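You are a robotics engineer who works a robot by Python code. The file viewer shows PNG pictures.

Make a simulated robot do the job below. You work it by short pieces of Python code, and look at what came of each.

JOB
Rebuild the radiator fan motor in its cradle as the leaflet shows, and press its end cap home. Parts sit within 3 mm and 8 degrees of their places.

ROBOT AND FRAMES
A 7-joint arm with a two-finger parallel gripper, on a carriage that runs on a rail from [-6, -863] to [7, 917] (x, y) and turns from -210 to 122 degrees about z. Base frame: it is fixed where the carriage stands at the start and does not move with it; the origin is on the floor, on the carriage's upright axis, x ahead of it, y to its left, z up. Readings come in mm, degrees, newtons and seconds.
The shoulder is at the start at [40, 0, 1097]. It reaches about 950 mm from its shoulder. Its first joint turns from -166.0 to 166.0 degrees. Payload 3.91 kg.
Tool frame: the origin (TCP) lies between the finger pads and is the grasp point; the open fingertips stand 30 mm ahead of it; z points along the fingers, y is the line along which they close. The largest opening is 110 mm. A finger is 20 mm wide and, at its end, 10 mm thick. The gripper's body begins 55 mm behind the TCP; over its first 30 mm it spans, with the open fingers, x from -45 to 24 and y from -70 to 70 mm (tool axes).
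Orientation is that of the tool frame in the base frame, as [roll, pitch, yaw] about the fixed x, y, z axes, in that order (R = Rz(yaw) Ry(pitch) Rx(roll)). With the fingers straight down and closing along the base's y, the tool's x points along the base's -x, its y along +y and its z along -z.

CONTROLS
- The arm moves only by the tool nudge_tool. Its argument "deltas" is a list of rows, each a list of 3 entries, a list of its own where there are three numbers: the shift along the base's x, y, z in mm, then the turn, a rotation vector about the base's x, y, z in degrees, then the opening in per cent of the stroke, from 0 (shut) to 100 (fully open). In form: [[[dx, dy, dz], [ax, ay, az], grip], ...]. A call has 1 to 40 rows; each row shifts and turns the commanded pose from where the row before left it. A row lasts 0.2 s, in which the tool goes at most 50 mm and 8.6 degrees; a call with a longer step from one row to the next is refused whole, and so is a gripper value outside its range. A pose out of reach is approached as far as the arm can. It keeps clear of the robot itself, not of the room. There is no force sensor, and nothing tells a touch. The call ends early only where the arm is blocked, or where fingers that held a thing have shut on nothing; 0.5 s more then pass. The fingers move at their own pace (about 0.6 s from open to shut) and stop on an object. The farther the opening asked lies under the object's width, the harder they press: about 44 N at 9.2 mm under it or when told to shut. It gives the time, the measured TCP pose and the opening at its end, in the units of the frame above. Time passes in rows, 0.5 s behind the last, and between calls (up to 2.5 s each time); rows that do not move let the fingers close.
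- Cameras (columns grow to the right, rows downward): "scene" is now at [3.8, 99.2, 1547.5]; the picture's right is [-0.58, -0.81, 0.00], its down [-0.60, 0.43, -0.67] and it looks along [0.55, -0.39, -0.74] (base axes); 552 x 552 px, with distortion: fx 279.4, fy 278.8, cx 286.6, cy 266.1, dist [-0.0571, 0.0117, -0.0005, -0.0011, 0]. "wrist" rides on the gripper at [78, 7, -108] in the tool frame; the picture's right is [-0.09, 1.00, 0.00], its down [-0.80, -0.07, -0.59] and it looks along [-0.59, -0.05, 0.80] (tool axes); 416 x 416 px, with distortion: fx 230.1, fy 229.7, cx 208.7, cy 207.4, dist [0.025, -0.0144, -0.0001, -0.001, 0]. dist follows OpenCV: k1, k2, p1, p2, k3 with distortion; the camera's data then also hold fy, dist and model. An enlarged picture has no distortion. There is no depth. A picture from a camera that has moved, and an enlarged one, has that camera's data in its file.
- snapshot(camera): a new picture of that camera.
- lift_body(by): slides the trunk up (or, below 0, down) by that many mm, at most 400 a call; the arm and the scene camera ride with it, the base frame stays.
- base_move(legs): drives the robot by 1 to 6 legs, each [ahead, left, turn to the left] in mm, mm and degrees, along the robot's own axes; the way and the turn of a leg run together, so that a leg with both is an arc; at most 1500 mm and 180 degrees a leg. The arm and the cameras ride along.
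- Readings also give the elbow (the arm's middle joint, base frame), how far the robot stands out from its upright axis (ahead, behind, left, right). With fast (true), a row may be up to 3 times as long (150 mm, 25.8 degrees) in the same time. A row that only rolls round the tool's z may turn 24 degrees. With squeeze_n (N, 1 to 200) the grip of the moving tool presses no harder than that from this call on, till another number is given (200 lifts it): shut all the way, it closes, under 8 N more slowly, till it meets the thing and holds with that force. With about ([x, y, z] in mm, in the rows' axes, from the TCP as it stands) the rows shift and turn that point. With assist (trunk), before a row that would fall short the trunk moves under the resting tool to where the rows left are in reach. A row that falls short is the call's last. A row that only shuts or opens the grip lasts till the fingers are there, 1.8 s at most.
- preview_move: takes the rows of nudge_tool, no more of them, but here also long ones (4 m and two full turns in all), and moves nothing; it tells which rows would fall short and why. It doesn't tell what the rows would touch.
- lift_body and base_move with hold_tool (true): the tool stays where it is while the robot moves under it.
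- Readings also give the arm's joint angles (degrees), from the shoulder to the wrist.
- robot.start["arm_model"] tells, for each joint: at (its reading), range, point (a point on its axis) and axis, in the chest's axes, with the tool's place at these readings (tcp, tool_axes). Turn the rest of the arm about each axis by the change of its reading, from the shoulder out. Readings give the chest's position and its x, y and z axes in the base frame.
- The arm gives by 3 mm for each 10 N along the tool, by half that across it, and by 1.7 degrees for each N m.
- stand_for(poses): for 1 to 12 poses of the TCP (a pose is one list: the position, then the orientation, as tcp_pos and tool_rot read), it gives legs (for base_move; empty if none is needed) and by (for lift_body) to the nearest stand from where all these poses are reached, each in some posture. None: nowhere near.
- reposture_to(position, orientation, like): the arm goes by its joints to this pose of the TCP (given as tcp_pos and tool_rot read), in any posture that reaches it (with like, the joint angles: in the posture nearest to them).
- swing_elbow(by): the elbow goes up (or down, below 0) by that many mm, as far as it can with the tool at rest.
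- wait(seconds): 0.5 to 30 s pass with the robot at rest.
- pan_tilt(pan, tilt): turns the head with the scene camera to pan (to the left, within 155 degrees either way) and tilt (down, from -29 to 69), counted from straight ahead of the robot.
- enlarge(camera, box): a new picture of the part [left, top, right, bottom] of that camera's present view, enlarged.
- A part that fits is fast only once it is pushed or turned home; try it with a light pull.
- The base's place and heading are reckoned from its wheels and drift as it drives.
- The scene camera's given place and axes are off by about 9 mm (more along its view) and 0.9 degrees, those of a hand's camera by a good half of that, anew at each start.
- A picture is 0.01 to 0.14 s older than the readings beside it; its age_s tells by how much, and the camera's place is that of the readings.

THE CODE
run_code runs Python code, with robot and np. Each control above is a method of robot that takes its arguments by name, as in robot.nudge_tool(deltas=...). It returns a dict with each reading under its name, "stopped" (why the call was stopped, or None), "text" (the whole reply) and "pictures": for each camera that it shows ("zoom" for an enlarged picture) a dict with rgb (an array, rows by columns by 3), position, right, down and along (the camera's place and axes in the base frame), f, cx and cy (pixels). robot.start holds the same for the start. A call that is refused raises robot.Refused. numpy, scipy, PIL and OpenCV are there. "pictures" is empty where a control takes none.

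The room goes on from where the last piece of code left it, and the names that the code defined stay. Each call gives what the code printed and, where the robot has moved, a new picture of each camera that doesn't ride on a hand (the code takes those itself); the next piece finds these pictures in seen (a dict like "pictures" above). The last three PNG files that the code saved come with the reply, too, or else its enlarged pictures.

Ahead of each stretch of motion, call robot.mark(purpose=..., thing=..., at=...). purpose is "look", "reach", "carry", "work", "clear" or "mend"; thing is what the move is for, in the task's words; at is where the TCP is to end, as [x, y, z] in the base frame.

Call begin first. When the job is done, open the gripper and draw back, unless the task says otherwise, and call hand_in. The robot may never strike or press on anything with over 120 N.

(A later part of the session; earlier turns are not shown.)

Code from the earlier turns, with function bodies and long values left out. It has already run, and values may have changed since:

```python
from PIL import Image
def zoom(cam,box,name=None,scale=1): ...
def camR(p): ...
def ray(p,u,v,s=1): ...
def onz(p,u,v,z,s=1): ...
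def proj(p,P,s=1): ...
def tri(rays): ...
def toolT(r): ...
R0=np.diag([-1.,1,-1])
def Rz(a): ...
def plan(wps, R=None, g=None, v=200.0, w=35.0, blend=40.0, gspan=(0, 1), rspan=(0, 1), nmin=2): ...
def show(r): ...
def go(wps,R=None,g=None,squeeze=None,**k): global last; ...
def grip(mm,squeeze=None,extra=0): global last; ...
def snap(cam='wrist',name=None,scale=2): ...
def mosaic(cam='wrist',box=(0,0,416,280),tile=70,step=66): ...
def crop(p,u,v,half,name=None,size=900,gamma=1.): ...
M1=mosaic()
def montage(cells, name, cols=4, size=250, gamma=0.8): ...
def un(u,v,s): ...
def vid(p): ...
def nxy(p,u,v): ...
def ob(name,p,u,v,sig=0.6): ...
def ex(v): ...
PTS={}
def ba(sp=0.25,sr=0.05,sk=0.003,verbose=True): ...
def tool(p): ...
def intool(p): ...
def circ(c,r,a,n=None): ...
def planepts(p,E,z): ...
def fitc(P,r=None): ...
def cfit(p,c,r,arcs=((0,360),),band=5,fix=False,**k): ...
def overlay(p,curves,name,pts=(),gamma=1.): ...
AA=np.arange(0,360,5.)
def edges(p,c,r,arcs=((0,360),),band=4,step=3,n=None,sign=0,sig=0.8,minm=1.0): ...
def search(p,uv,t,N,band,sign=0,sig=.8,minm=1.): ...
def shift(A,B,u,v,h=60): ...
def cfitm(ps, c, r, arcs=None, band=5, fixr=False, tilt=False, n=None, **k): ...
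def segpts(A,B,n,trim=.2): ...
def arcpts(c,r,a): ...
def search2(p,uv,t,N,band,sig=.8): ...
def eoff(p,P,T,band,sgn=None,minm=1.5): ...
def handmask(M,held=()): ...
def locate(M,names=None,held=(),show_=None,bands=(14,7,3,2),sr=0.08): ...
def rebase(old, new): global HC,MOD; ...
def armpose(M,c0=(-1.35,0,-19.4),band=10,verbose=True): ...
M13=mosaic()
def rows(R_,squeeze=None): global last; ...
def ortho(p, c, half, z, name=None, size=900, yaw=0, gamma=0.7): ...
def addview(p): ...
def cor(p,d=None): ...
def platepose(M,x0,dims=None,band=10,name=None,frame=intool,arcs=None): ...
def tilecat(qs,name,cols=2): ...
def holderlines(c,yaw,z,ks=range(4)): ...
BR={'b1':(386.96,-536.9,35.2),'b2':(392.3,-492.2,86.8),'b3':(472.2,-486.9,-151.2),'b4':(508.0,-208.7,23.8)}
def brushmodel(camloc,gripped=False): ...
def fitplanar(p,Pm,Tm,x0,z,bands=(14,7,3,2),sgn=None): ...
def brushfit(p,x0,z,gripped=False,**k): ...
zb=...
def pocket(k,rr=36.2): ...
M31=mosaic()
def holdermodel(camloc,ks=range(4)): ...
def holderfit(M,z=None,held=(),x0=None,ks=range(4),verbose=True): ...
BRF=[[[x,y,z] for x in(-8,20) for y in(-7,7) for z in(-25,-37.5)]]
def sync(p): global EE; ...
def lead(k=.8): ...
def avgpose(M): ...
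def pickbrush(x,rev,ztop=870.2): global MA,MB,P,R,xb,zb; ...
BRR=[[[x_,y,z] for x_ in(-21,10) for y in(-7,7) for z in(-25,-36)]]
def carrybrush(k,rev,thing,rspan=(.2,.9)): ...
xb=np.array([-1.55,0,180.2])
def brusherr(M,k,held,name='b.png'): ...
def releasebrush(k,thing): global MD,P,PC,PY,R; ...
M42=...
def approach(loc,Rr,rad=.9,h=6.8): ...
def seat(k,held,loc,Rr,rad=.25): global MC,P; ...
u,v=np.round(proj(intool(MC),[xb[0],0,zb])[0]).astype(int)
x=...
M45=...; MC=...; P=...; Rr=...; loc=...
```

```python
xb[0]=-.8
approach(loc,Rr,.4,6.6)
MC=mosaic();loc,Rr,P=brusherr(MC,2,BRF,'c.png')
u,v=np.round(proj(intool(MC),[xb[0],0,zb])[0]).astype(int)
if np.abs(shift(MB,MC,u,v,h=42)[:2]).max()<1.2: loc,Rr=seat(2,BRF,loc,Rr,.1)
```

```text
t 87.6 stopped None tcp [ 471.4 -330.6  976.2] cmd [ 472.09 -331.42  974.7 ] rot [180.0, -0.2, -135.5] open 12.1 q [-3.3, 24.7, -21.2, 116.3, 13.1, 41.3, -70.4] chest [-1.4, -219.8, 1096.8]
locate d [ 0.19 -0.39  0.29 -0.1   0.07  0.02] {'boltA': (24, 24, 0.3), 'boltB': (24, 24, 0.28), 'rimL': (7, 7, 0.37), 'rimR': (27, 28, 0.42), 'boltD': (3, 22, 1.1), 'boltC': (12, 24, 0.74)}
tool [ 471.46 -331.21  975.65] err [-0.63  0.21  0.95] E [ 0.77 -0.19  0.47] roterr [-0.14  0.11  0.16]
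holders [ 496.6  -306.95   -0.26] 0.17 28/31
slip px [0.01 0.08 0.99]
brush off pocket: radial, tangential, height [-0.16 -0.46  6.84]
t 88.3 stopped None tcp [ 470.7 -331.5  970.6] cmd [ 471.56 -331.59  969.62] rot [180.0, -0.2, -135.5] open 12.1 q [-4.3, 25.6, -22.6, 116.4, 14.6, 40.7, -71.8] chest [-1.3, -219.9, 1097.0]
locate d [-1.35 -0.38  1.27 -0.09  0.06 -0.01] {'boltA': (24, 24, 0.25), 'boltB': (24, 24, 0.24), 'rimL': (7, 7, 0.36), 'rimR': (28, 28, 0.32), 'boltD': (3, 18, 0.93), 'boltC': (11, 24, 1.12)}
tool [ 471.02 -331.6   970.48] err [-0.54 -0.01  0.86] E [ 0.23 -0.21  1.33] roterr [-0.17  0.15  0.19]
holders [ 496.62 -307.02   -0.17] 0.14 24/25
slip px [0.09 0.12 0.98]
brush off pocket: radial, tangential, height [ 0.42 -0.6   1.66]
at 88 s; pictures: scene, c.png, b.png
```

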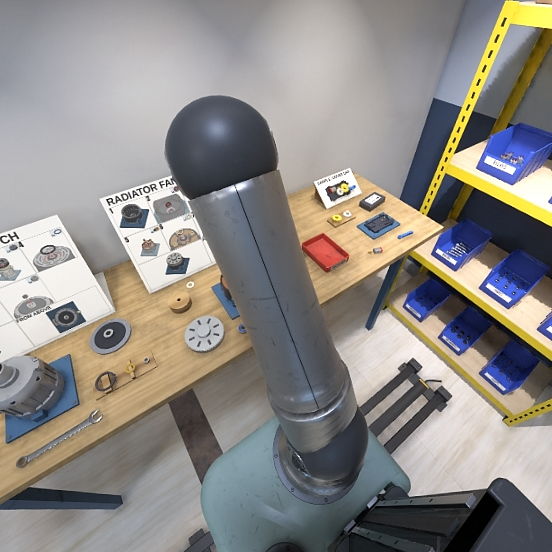

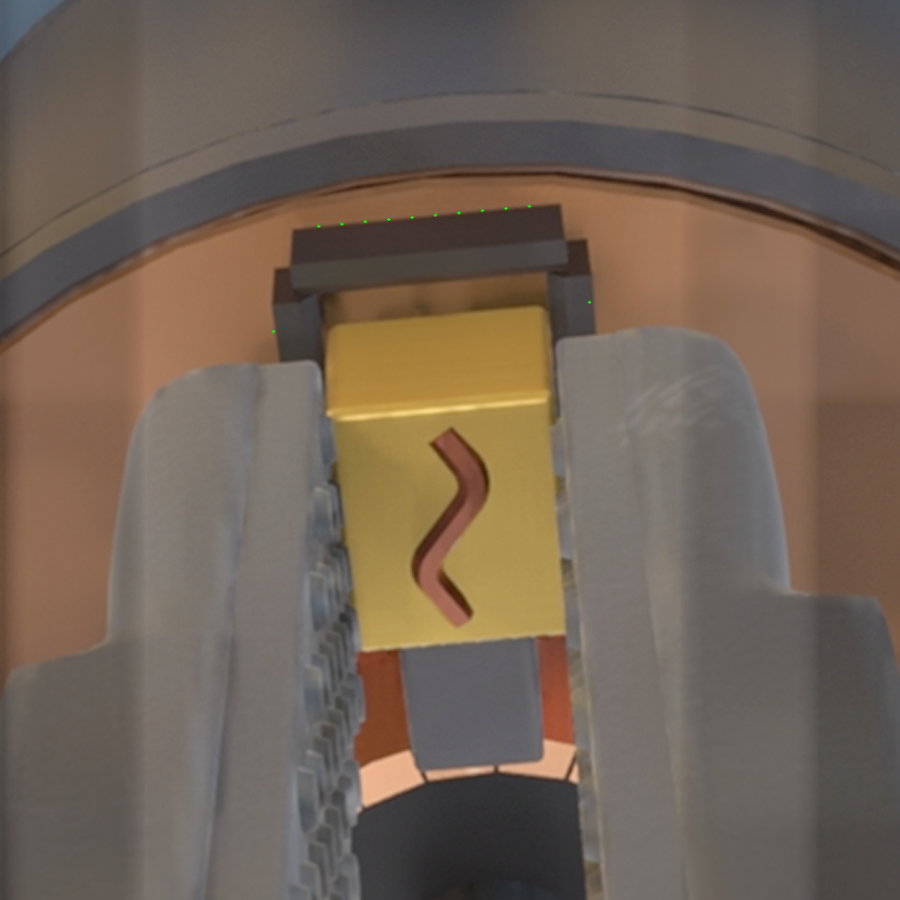

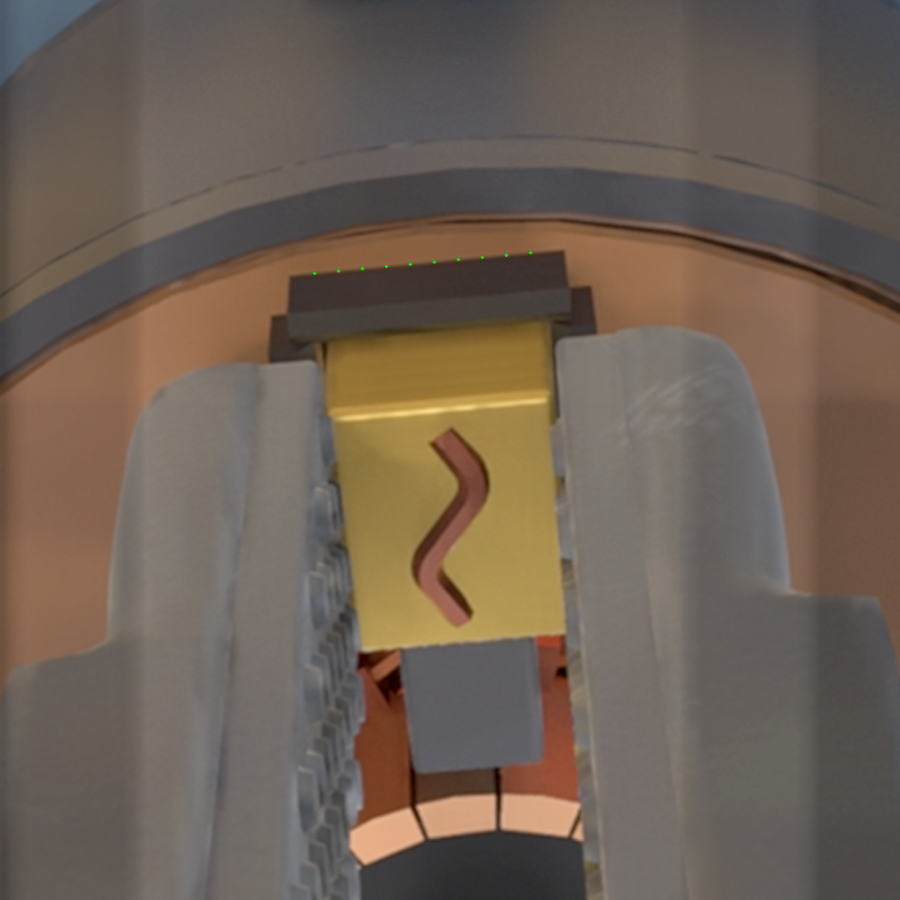

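```python
if releasebrush(2,'fourth brush')<1.5:
    robot.mark(purpose='reach',thing='washer',at=[615.5,-188.4,889.5]);T=np.array([615.5,-188.4,922])+lead(1)
    r=go([[*P[:2],1022],[*T[:2],1012],T],R=Rz(0)@R0,g=35,v=180,w=42,blend=30,rspan=(.12,.8),gspan=(.3,.7))
    M47=mosaic();locate(M47);P,R=sync(M47)
    Image.fromarray(M47['rgb']).resize((1238,836),Image.LANCZOS).save('a.png')
    O1=ortho(cor(M47),[615.5,-188.4],18,861.5,'b.png',gamma=1)
```

```text
t 89.0 stopped None tcp [ 470.7 -331.5  970.7] cmd [ 471.02 -331.6   970.48] rot [180.0, -0.2, -135.5] open 22.9 q [-4.2, 25.6, -22.6, 116.4, 14.6, 40.7, -71.8] chest [-1.3, -219.8, 1097.0]
locate d [-0.74 -0.97  0.84 -0.08  0.06 -0.04] {'boltA': (24, 24, 0.25), 'boltB': (24, 24, 0.2), 'rimL': (1, 1, 0.5), 'rimR': (23, 23, 0.36), 'boltD': (6, 24, 1.39), 'boltC': (10, 24, 0.91)}
tool [ 471.58 -332.1   970.05] err [ 0.55 -0.5  -0.42] E [ 0.78 -0.71  0.91] roterr [-0.16  0.14  0.17]
holders [ 496.54 -306.91   -0.31] 0.44 42/42
brush [ 470.85 -332.73  404.64] 0.2 49/56
[ 470.95 -332.23]
t 92.0 stopped None tcp [ 615.1 -188.1  922.9] cmd [ 616.18 -187.91  921.61] rot [-179.9, -0.1, -179.9] open 34.9 q [-20.4, 46.5, -25.8, 89.5, 24.4, 49.8, -14.2] chest [-1.2, -219.8, 1096.6]
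locate d [-0.51 -1.25  0.52 -0.04  0.01 -0.01] {'boltD': (24, 24, 0.12)}
tool [ 615.21 -188.44  922.47] err [-0.97 -0.54  0.86] E [-0.19 -1.24  1.77] roterr [-0.13  0.05  0.12]
at 92 s; pictures: scene, c.png, a.png, b.png
```

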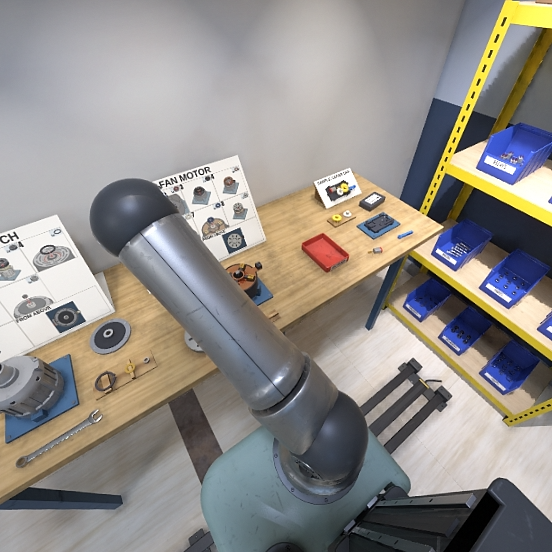

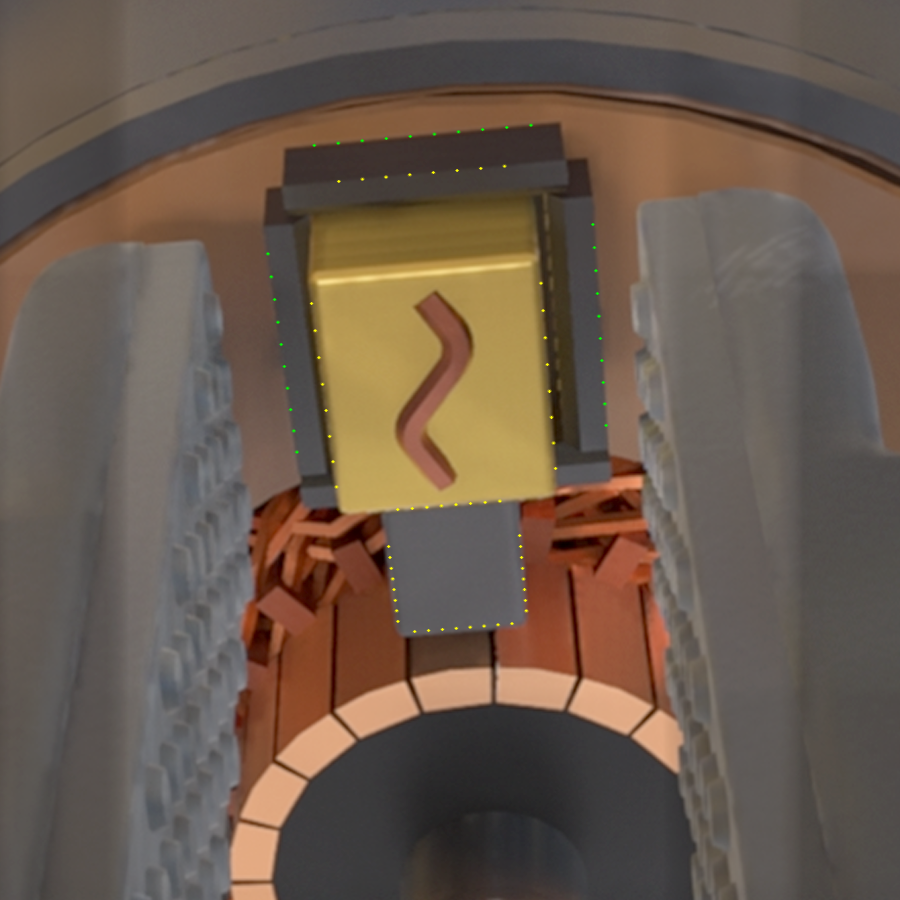

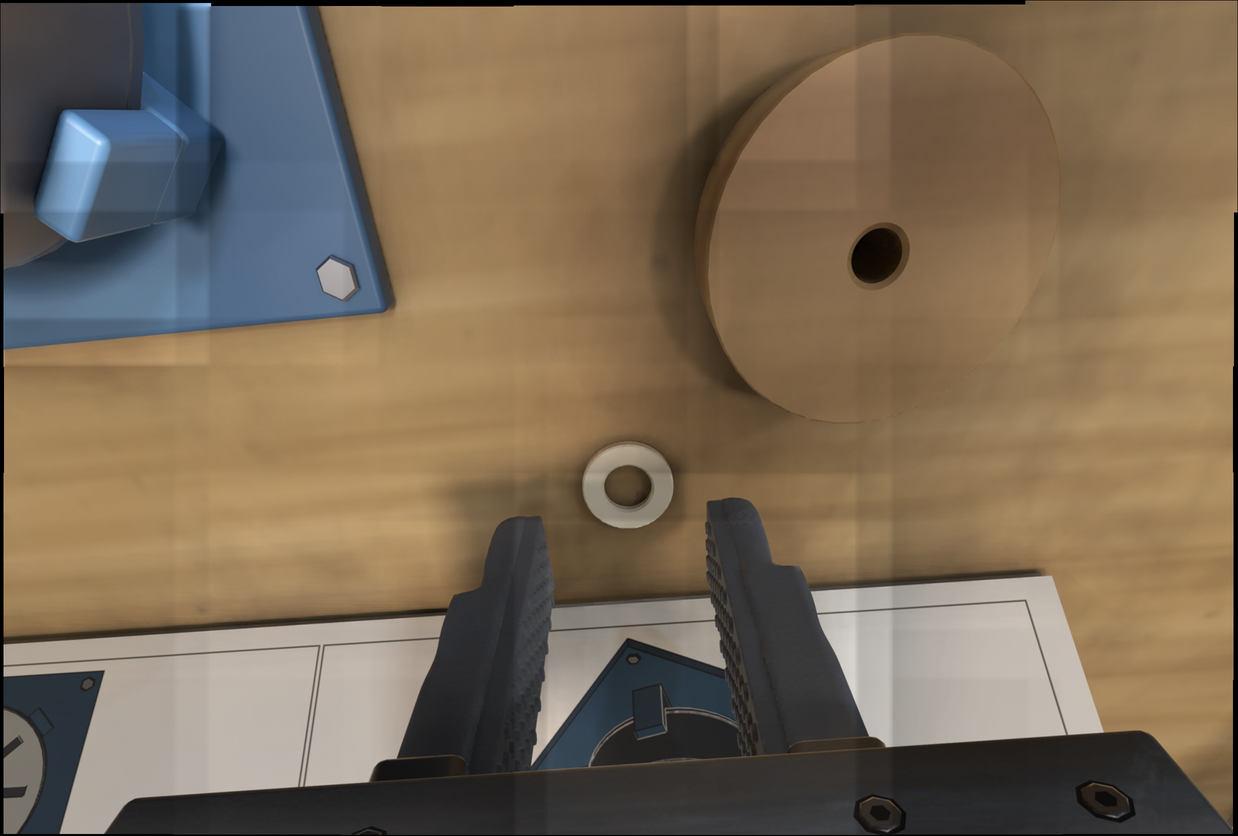

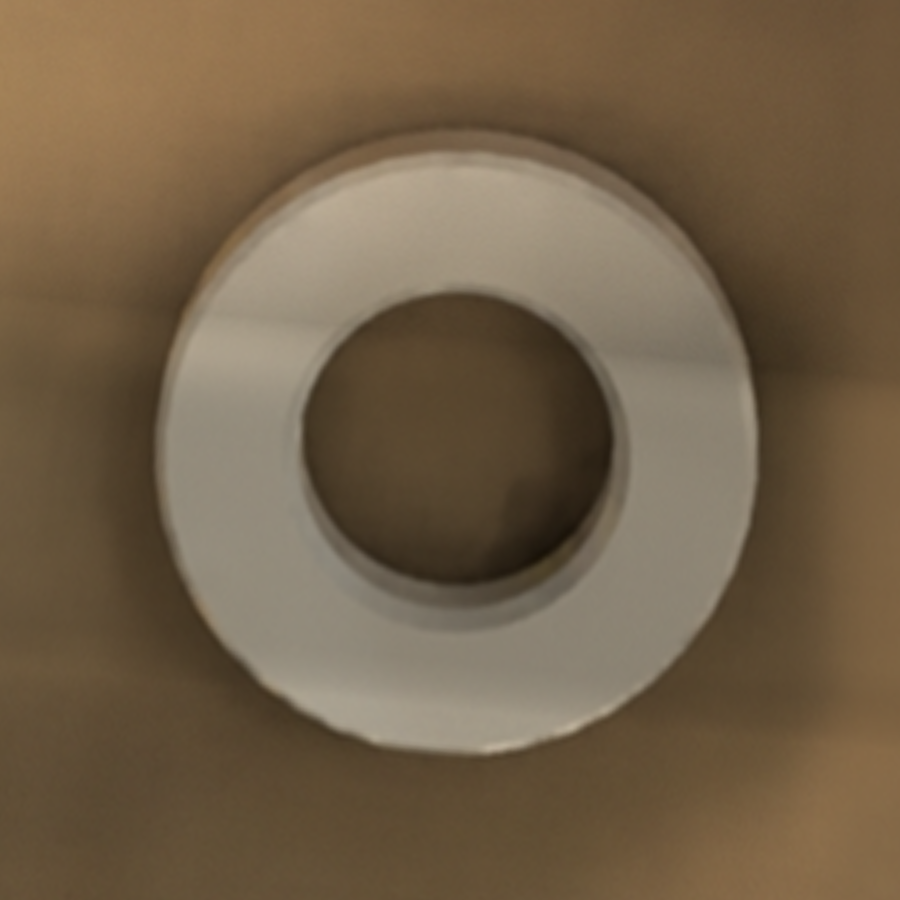

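```python
T=np.array([615.7,-188.1,889.1])+lead()
r=go([T+[0,0,17],T],v=45,nmin=3)
M48=mosaic();locate(M48);P,R=sync(M48)
def washfit(p,c0,band=12):
    c,rr,e,n=cfit(p,c0,12,((-85,85),),band=band,sign=np.array([0,0,-1]));c2,r2,e2,n2=cfit(p,c,6.25,((100,260),),band=5,sign=np.array([0,0,1]));print('washer',c,rr,e,n,'hole',c2,r2,e2);return c
washfit(cor(M47),[615.7,-188.1,861.3]);cw=washfit(cor(M48),[615.7,-188.1,861.3]);print(R0@R.T@(cw-P))
p=cor(M48);overlay(crop(p,*proj(p,cw)[0],260),[circ(cw,12,AA)],'b.png',gamma=.8)
for M in (M47,M48,M13): print(proj(cor(M),PTS['lf']))
Q1=montage([(M,*proj(cor(M),PTS['lf'])[0],30,'lf') for M in (M47,M48)],'a.png',cols=2)
```

```text
t 93.2 stopped None tcp [ 616.8 -187.5  890.1] cmd [ 615.47 -188.13  889.48] rot [-179.9, -0.1, -179.9] open 34.9 q [-19.4, 49.6, -24.4, 89.1, 25.3, 46.9, -14.8] chest [-1.2, -219.7, 1096.6]
locate d [ 0.34 -0.67  0.77 -0.03 -0.01  0.  ] {'boltD': (24, 24, 0.21)}
tool [ 617.63 -188.51  891.45] err [ 2.16 -0.38  1.98] E [ 1.97 -1.62  3.75] roterr [-0.19 -0.04  0.08]
washer [ 615.7  -188.15  861.3 ] 12.036 0.02 57 hole [ 615.55 -188.16  861.3 ] 6.295 0.007
washer [ 616.03 -188.16  861.3 ] 11.885 0.027 57 hole [ 615.64 -188.22  861.3 ] 6.302 0.01
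[ -1.62   0.46 -30.15]
[[2046.65 1201.72]]
[[2175.4  1332.42]]
[[2275.18 1394.01]]
at 93 s; pictures: scene, b.png, a.png
```

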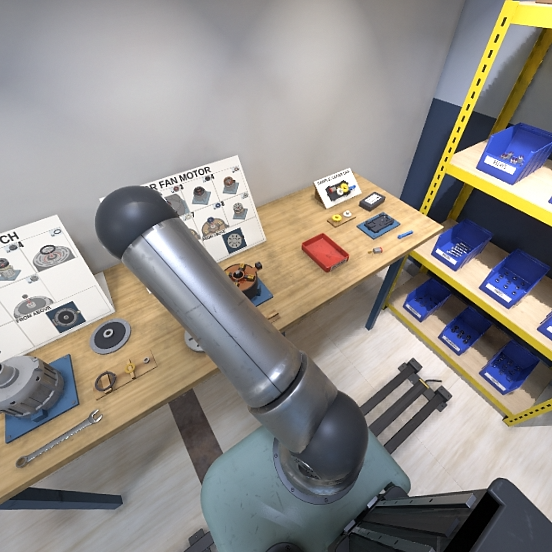

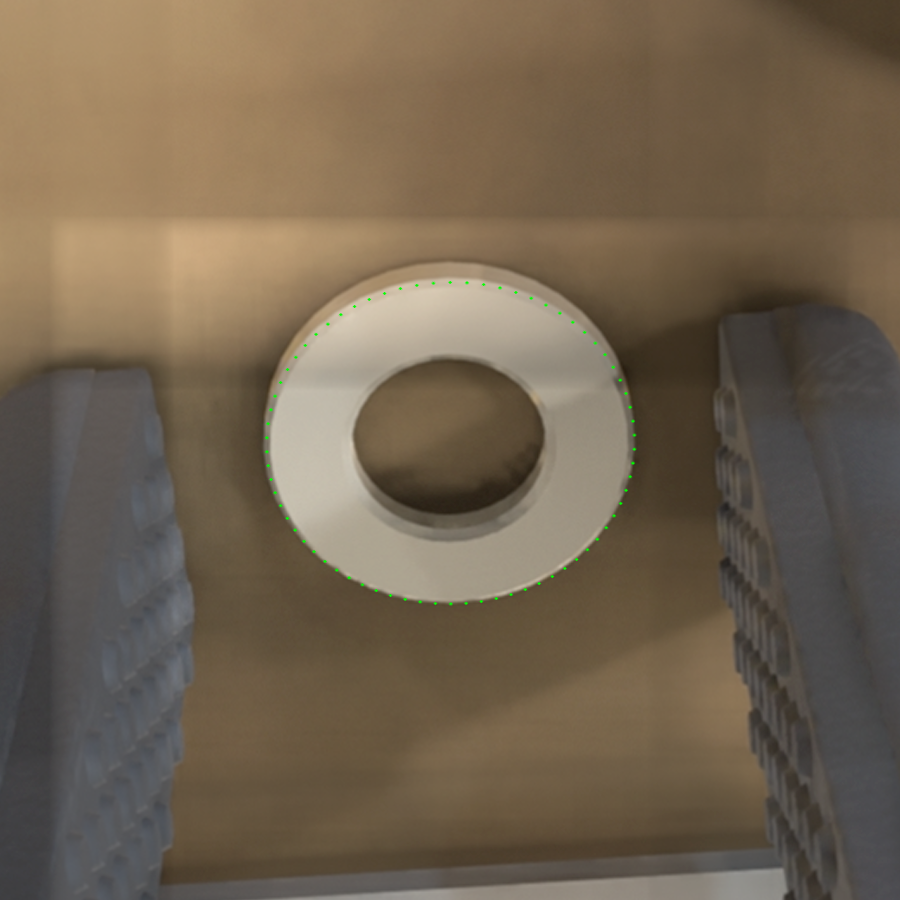

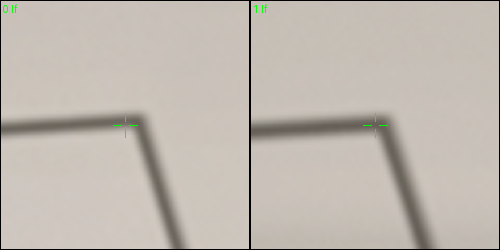

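```python
r=rows([([-1.2,.2,-1.9],35)])
M49=mosaic();locate(M49);P,R=sync(M49)
cw=washfit(cor(M49),[615.7,-188.1,861.3]);print(R0@R.T@(cw-P))
for uv in [(500,690),(1900,560),(2175,1332)]: 
    try: print(shift(M48,M49,*uv,h=70))
    except Exception as e_: print(e_)
p=cor(M49);overlay(crop(p,*proj(p,cw)[0],260),[circ(cw,12,AA)],'b.png',gamma=.8)
Q1=montage([(M,*proj(cor(M),PTS['lf'])[0],30,'lf') for M in (M47,M48,M49)],'a.png',cols=3)
```

```text
t 93.6 stopped None tcp [ 616.2 -188.1  890.2] cmd [ 616.43 -188.31  889.55] rot [-179.9, 0.0, -179.9] open 34.9 q [-19.4, 49.5, -24.3, 89.5, 25.4, 46.6, -14.9] chest [-1.5, -219.8, 1096.6]
locate d [ 1.06 -0.12  0.87 -0.02 -0.03  0.01] {'boltD': (24, 24, 0.33)}
tool [ 616.97 -188.42  889.96] err [ 0.55 -0.11  0.4 ] E [ 2.52 -1.73  4.15] roterr [-0.1  -0.06  0.06]
washer [ 616.   -188.34  861.3 ] 11.857 0.031 55 hole [ 615.59 -188.39  861.3 ] 6.294 0.008
[ -1.     0.13 -28.65]
[-7.22 12.36  0.99]
[ 0.87 14.19  1.  ]
[ 1.38 11.51  0.97]
at 94 s; pictures: scene, b.png, a.png
```

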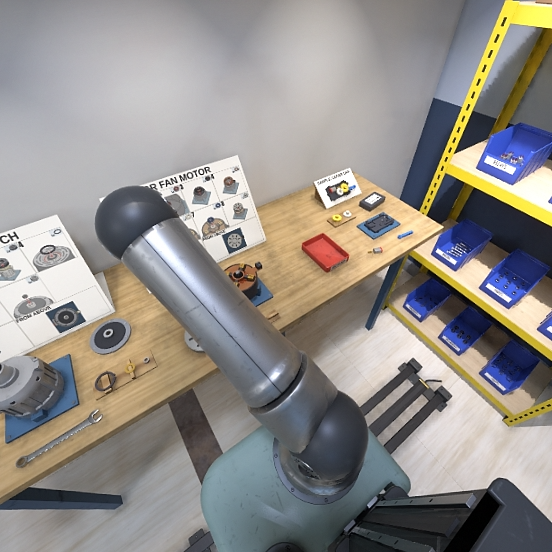

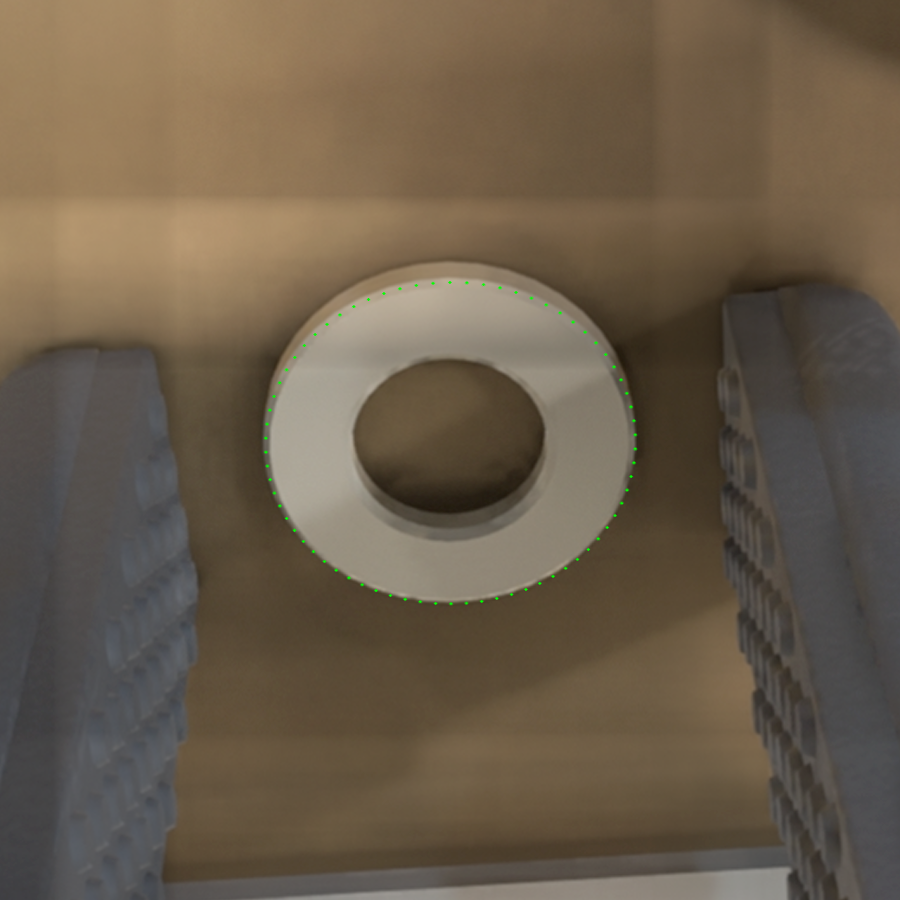

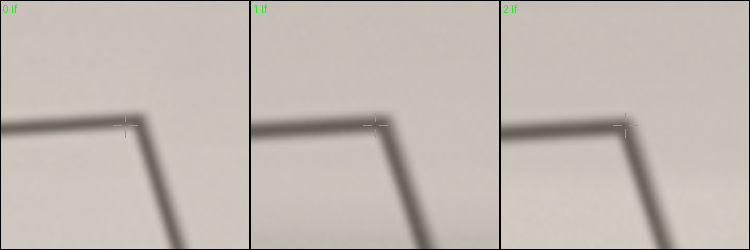

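```python
r=rows([([-.3,0,-.9],35),([0,0,0],35),([0,0,0],0)],squeeze=14)
M50=mosaic();locate(M50);P,R=sync(M50)
cw=washfit(cor(M50),[615.7,-188.3,861.3]);print(R0@R.T@(cw-P))
for uv in [(500,690),(1900,560),(2175,1332)]: print(shift(M49,M50,*uv,h=70))
p=cor(M50);overlay(crop(p,*proj(p,cw)[0],260),[circ(cw,12,AA)],'b.png',gamma=.8)
```

```text
t 95.3 stopped None tcp [ 616.4 -187.2  889.9] cmd [ 616.67 -188.42  889.06] rot [-180.0, 0.1, -179.9] open 23.1 q [-19.4, 49.4, -24.2, 89.8, 25.5, 46.3, -14.9] chest [-1.6, -219.8, 1096.6]
locate d [-0.48 -0.52  0.3  -0.02  0.01 -0.01] {'boltD': (24, 24, 0.11)}
tool [ 615.72 -187.42  890.22] err [-0.95  1.01  1.17] E [ 1.56 -0.73  5.31] roterr [-0.02 -0.16  0.04]
washer [ 616.38 -187.49  861.3 ] 11.897 0.036 57 hole [ 615.96 -187.49  861.3 ] 6.341 0.005
[  0.58  -0.06 -28.92]
[-5.55 15.52  0.98]
[-7.89 18.23  1.  ]
[-6.76  7.06  1.  ]
at 95 s; pictures: scene, b.png
```

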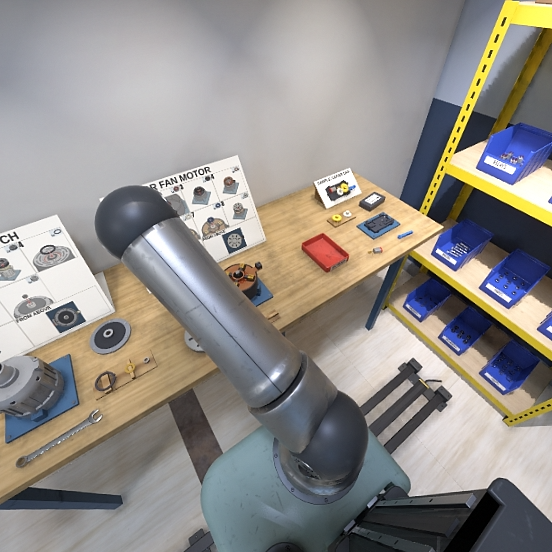

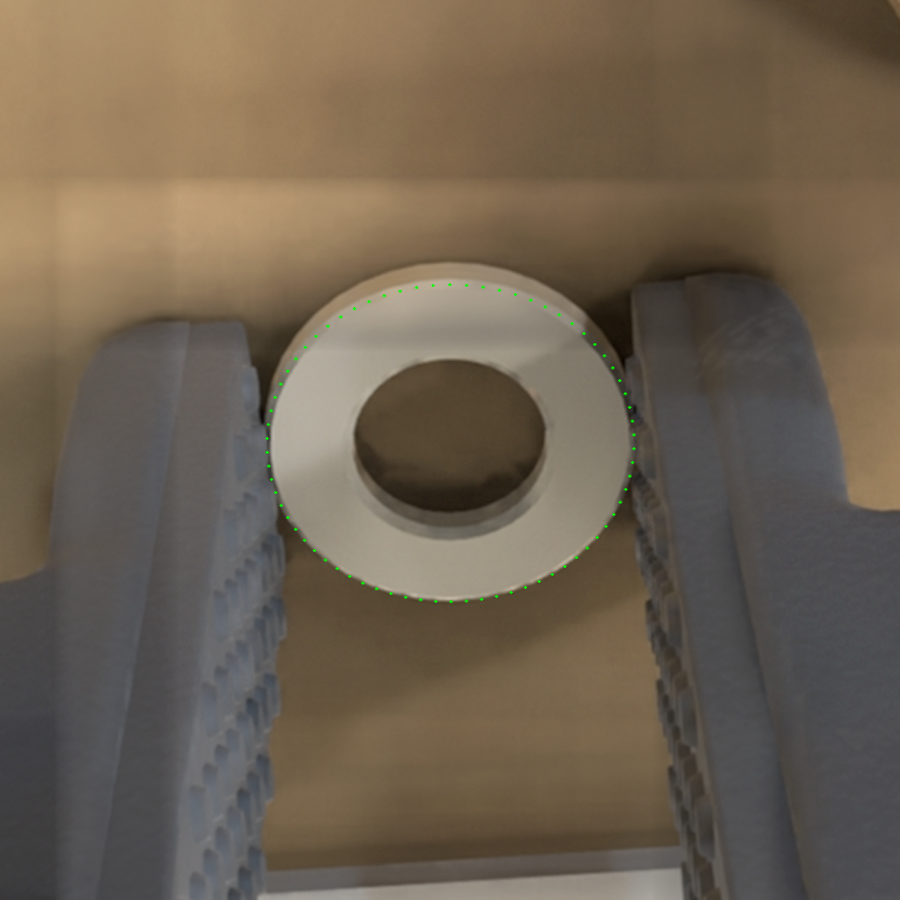

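```python
SH=np.array([496.85,-306.6]);zw=-28.3
robot.mark(purpose='carry',thing='washer',at=[*SH,976.5]);T=np.r_[SH,996.6]+lead(1)
r=go([[*P[:2],1022],[*T[:2],1025],T],v=140,blend=40)
M51=mosaic();WH=[np.vstack([circ([0,0,-28],13,AA),circ([0,0,-32],13,AA)])];locate(M51,held=WH);P,R=sync(M51)
def hole(M,z=zw):
    c,rr,e,n=cfit(intool(M),[0,0,z],6.3,((100,260),),band=6,sign=np.array([0,0,1]));c2,r2,e2,_=cfit(intool(M),[0,0,z],11.9,((-65,65),),band=6,sign=-1,fix=True);print('washer in hand',c,rr,e,c2,e2);return c
hole(M50);cw=hole(M51)
Image.fromarray(M51['rgb']).resize((1238,836),Image.LANCZOS).save('a.png')
p=cor(M51);cs=cfit(p,[*SH,943.9],14.265,((125,235),),band=10,sign=1,fix=True);print(cs)
overlay(crop(p,*proj(p,[*SH,956])[0],260),[circ(cs[0],14.265,AA),circ([*cs[0][:2],956.3],5,AA)],'b.png',gamma=.8)
print('washer at',P+R@R0@cw)
```

```text
t 98.7 stopped None tcp [ 498.2 -306.4  999.2] cmd [ 498.31 -306.13 1000.61] rot [179.9, -0.4, -179.8] open 22.7 q [-15.8, 27.0, -32.8, 111.2, 19.2, 47.6, -27.3] chest [-1.4, -219.8, 1096.4]
locate d [ 0.76 -0.28 -0.02 -0.11 -0.03  0.09] {'boltA': (24, 24, 0.23), 'boltB': (24, 24, 0.28), 'rimL': (27, 27, 0.25), 'rimR': (18, 18, 0.32), 'boltD': (12, 24, 0.82), 'boltC': (2, 12, 0.53)}
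tool [ 498.29 -305.92  998.09] err [-0.02  0.21 -2.52] E [ 1.54 -0.52  2.79] roterr [-0.04  0.36  0.1 ]
washer in hand [ -0.19  -0.03 -28.3 ] 6.315 0.005 [  0.12  -0.02 -28.3 ] 0.018
washer in hand [ -0.19  -0.04 -28.3 ] 6.312 0.014 [  0.17  -0.05 -28.3 ] 0.018
(array([ 496.85, -306.59,  943.9 ]), 14.265, 0.034, 37)
washer at [ 497.92 -305.97  969.8 ]
at 99 s; pictures: scene, a.png, b.png
```

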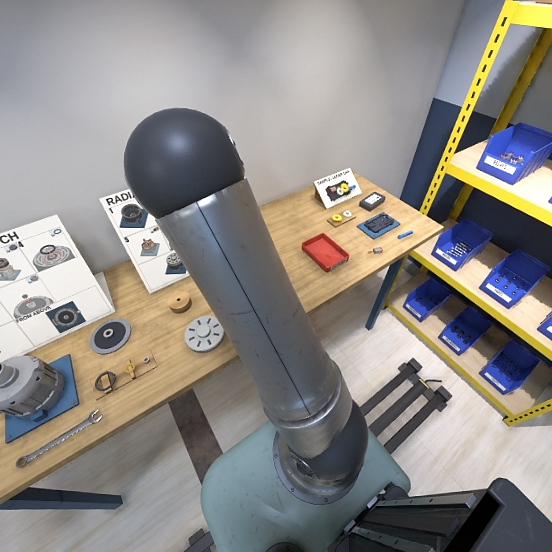

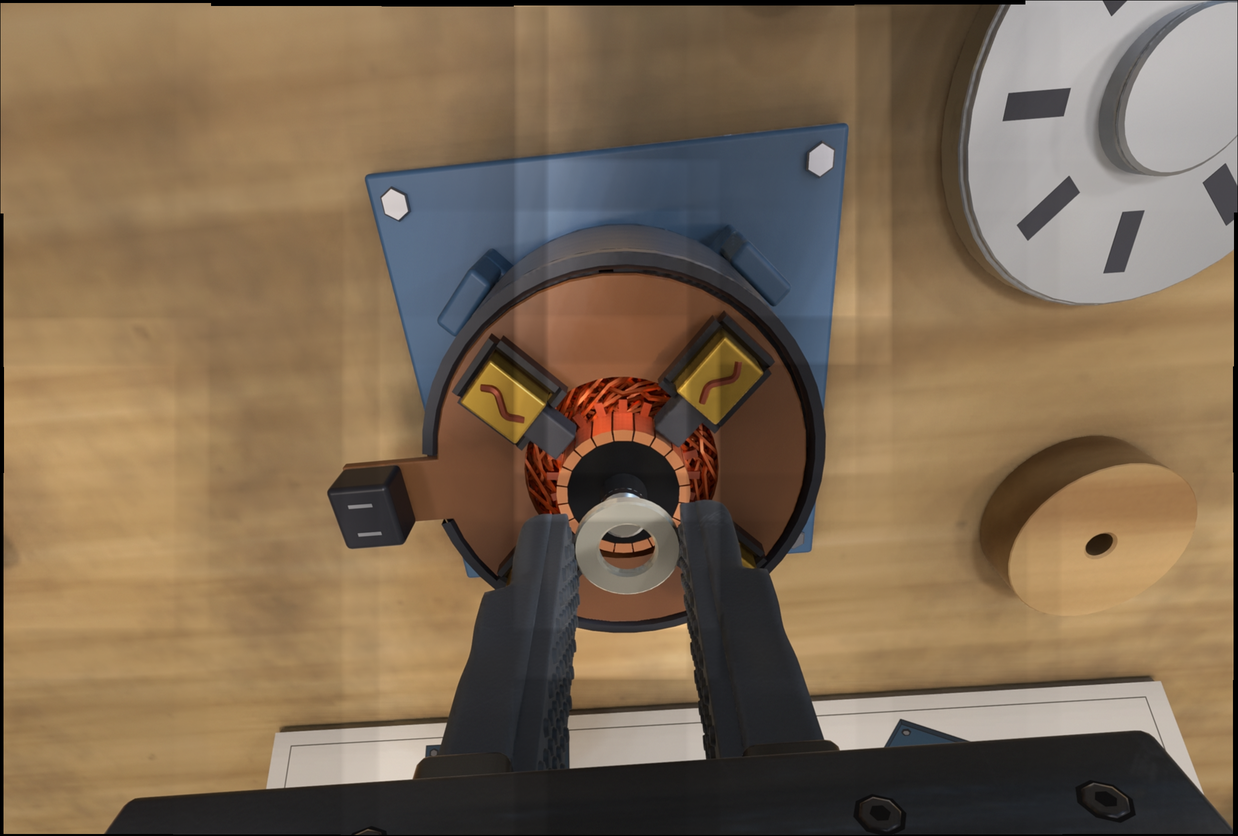

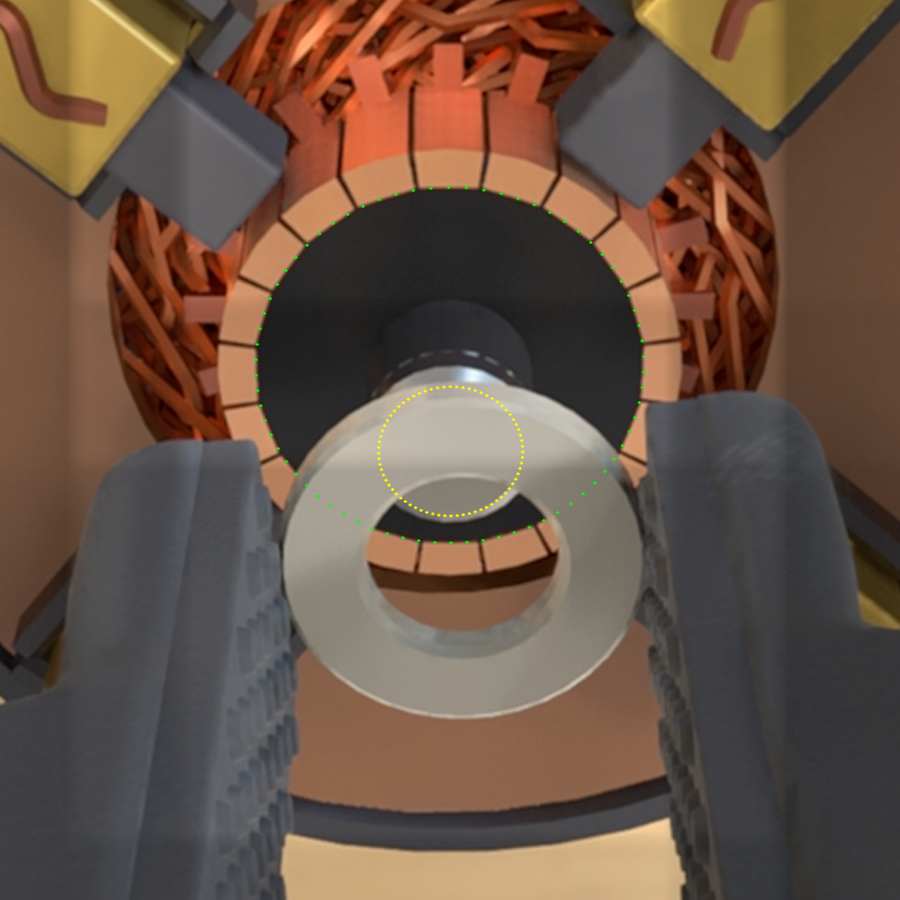

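```python
EM=np.array([.5,-1.0,1.7])
def ringerr(M,cw,th,held,name='b.png'):
    locate(M,['boltA','boltB','rimL','rimR'],held=held);P,R=sync(M);p=cor(M)
    cs=cfit(p,[*SH,943.9],14.265,((135,225),),band=8,sign=1,fix=True);W=P+R@R0@(cw-[0,0,th]);e=W-[*cs[0][:2],956.3];print('shaft',cs,'ring bottom off shaft top',e)
    overlay(crop(p,*proj(p,[*SH,953])[0],260),[circ(cs[0],14.265,AA)],name,gamma=.8);return e,P
cw=np.array([.1,-.04,zw]);e=P+R@R0@(cw-[0,0,3])-[*SH,956.3]
dl=np.r_[-e[:2],1.6-e[2]]+lead(.4)
rows([(dl*[.8,.8,.5],0),(dl*[.2,.2,.5],0)])
M52=mosaic();hole(M52);e,P=ringerr(M52,cw,3,WH)
```

```text
t 99.5 stopped None tcp [ 496.4 -307.1  989.1] cmd [ 497.36 -306.35  989.64] rot [-179.8, -0.4, -180.0] open 22.7 q [-15.3, 27.6, -32.2, 111.8, 19.8, 46.3, -27.8] chest [-1.4, -219.8, 1096.4]
washer in hand [ -0.19  -0.04 -28.3 ] 6.33 0.01 [  0.17  -0.05 -28.3 ] 0.027
locate d [ 0.54  0.53 -0.85 -0.08  0.02  0.05] {'boltA': (24, 24, 0.18), 'boltB': (24, 24, 0.16), 'rimL': (28, 28, 0.24), 'rimR': (17, 17, 0.43)}
tool [ 497.25 -306.54  989.21] err [-0.11 -0.19 -0.43] E [ 1.43 -0.71  2.37] roterr [-0.1   0.26  0.08]
shaft (array([ 496.81, -306.6 ,  943.9 ]), 14.265, 0.032, 30) ring bottom off shaft top [ 0.41 -0.02  1.61]
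at 100 s; pictures: scene, b.png
```

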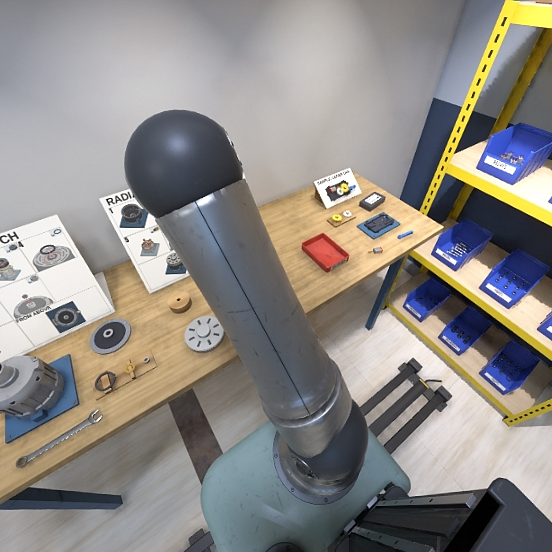

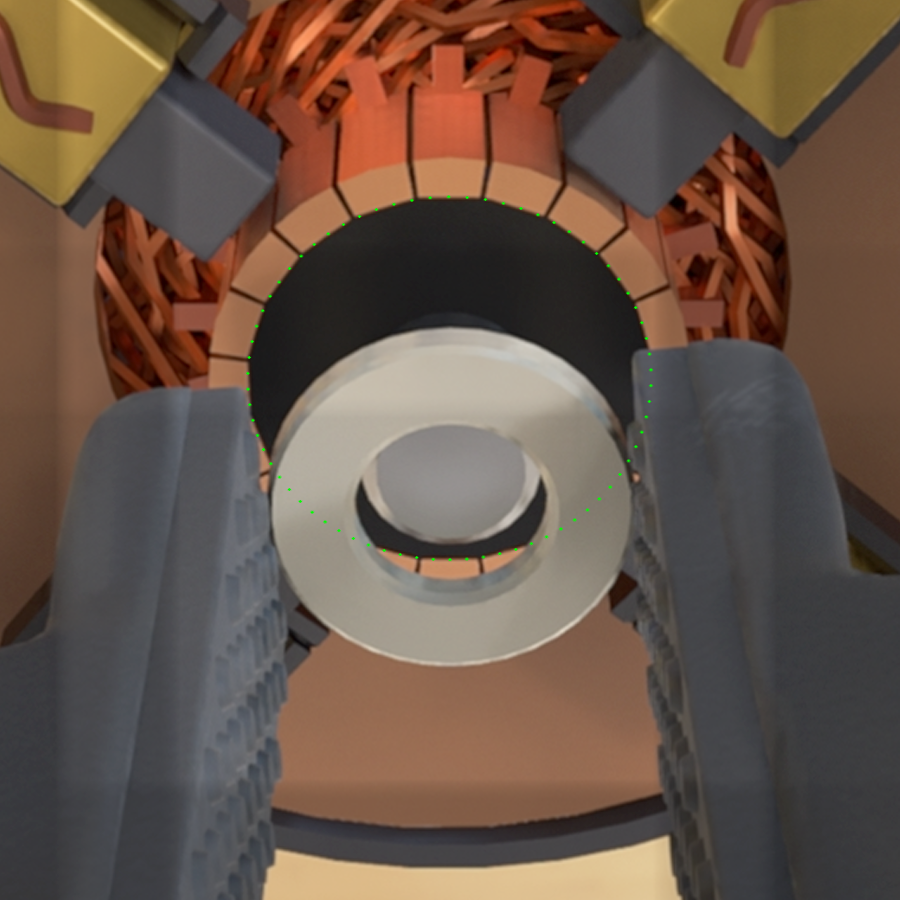

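```python
rows([([-.25,0,-4.5],0),([0,0,-5],0),([0,0,-3.3],0)])
M53=mosaic();e,P=ringerr(M53,cw,3,WH)
print(cfit(intool(M53),[0,0,zw],11.9,((-65,65),),band=6,sign=-1,fix=True))
```

```text
t 100.5 stopped None tcp [ 496.1 -307.   976.4] cmd [ 497.   -306.54  976.41] rot [-179.9, -0.4, 179.9] open 22.7 q [-14.5, 28.9, -31.3, 112.4, 20.9, 44.6, -28.7] chest [-1.3, -219.8, 1096.4]
locate d [ 0.01 -0.38  0.64 -0.07  0.01  0.01] {'boltA': (24, 24, 0.12), 'boltB': (24, 24, 0.15), 'rimL': (27, 27, 0.3), 'rimR': (17, 17, 0.29)}
tool [ 496.77 -307.17  976.06] err [-0.23 -0.64 -0.35] E [ 1.2  -1.34  2.02] roterr [-0.07  0.28  0.04]
shaft (array([ 496.43, -306.94,  943.9 ]), 14.265, 0.028, 30) ring bottom off shaft top [  0.29  -0.31 -11.54]
(array([  0.22,  -0.04, -28.3 ]), 11.9, 0.017, 44)
at 101 s; pictures: scene, b.png
```

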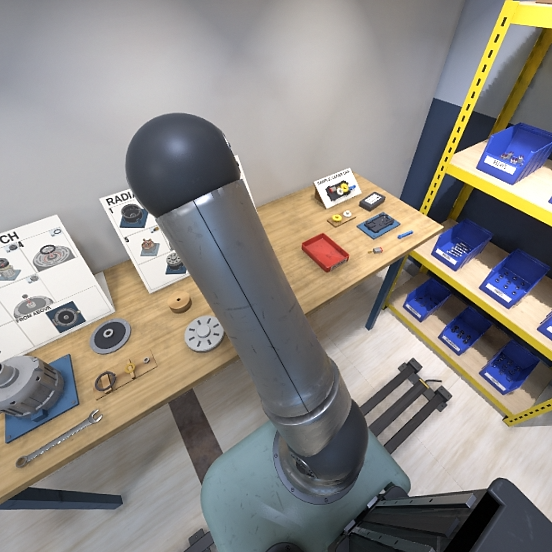

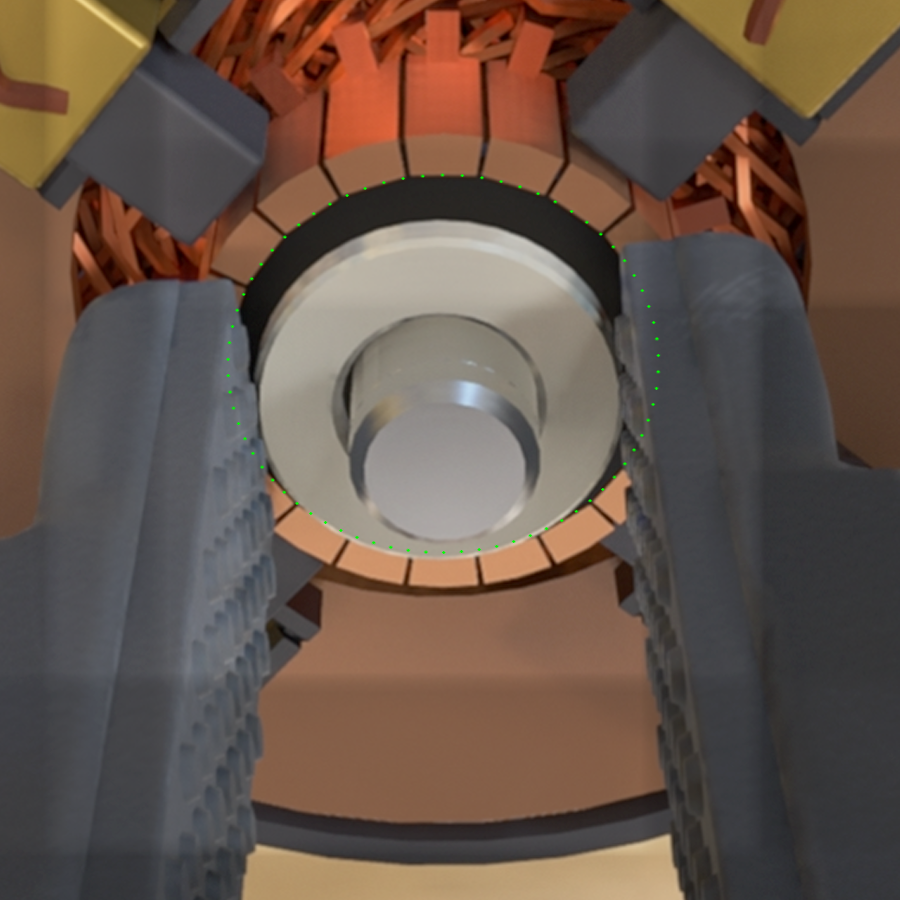

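```python
robot.mark(purpose='clear',thing='washer',at=list(P))
grip(32)
M54=mosaic();e,P=ringerr(M54,cw,3,WH,'a.png')
print(cfit(cor(M54),[*SH,946.9],11.9,((-65,65),),band=10,sign=np.array([0,0,-1]),fix=True))
robot.mark(purpose='reach',thing='blue bearing',at=[384.4,-247.8,891.5]);T=np.array([384.4,-247.8,925])+lead(1)
r=go([[*P[:2],1020],[*T[:2],1012],T],g=40,v=160,blend=28,gspan=(.3,.7))
M55=mosaic();locate(M55,['boltA','boltB']);P,R=sync(M55)
SB=np.array([1,0,-1.])
p=cor(M55);cb=cfit(p,PTS['blue'],12,band=16,sign=SB);print(cb,cfit(cor(M1),PTS['blue'],12,band=8,sign=SB))
print(cfitm([cor(M) for M in (M55,M1,M31,M42,M45)],cb[0],cb[1],sign=SB))
overlay(crop(p,*proj(p,cb[0])[0],300),[circ(cb[0],cb[1],AA),circ(cb[0],14,AA)],'b.png',gamma=.8)
```

```text
t 101.1 stopped None tcp [ 496.  -307.1  976.4] cmd [ 496.77 -307.17  976.06] rot [-179.9, -0.4, 179.9] open 32.1 q [-14.4, 28.9, -31.3, 112.4, 20.9, 44.6, -28.7] chest [-1.3, -219.8, 1096.4]
locate d [-0.19 -0.42  0.12 -0.07  0.02  0.02] {'boltA': (24, 24, 0.12), 'boltB': (24, 24, 0.13), 'rimL': (24, 24, 0.31), 'rimR': (13, 13, 0.3)}
tool [ 496.47 -307.29  975.53] err [-0.31 -0.12 -0.53] E [ 0.9  -1.46  1.49] roterr [-0.06  0.29  0.03]
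shaft (array([ 496.75, -306.59,  943.9 ]), 14.265, 0.034, 30) ring bottom off shaft top [ -0.35  -0.77 -12.07]
(array([ 496.33, -306.72,  946.9 ]), 11.9, 0.017, 44)
t 104.1 stopped None tcp [ 383.8 -245.8  926. ] cmd [ 384.8  -248.26  924.79] rot [-180.0, 0.0, -179.9] open 40.3 q [-21.1, 21.8, -28.3, 135.9, 23.0, 26.6, -26.1] chest [-1.4, -219.8, 1097.2]
locate d [ 1.17  0.04  0.11 -0.02 -0.04  0.05] {'boltA': (22, 24, 0.24), 'boltB': (24, 24, 0.13)}
tool [ 384.26 -246.22  926.16] err [-0.54  2.05  1.38] E [0.36 0.58 2.86] roterr [-0.14 -0.1   0.07]
(array([ 384.5 , -247.98,  866.25]), 11.907, 0.018, 120) (array([ 384.7 , -248.01,  866.25]), 11.934, 0.015, 120)
(array([ 384.53, -248.  ,  866.32]), 11.916, array([0., 0.]), 0.35, [120, 120, 120, 120, 120])
at 104 s; pictures: scene, a.png, b.png
```

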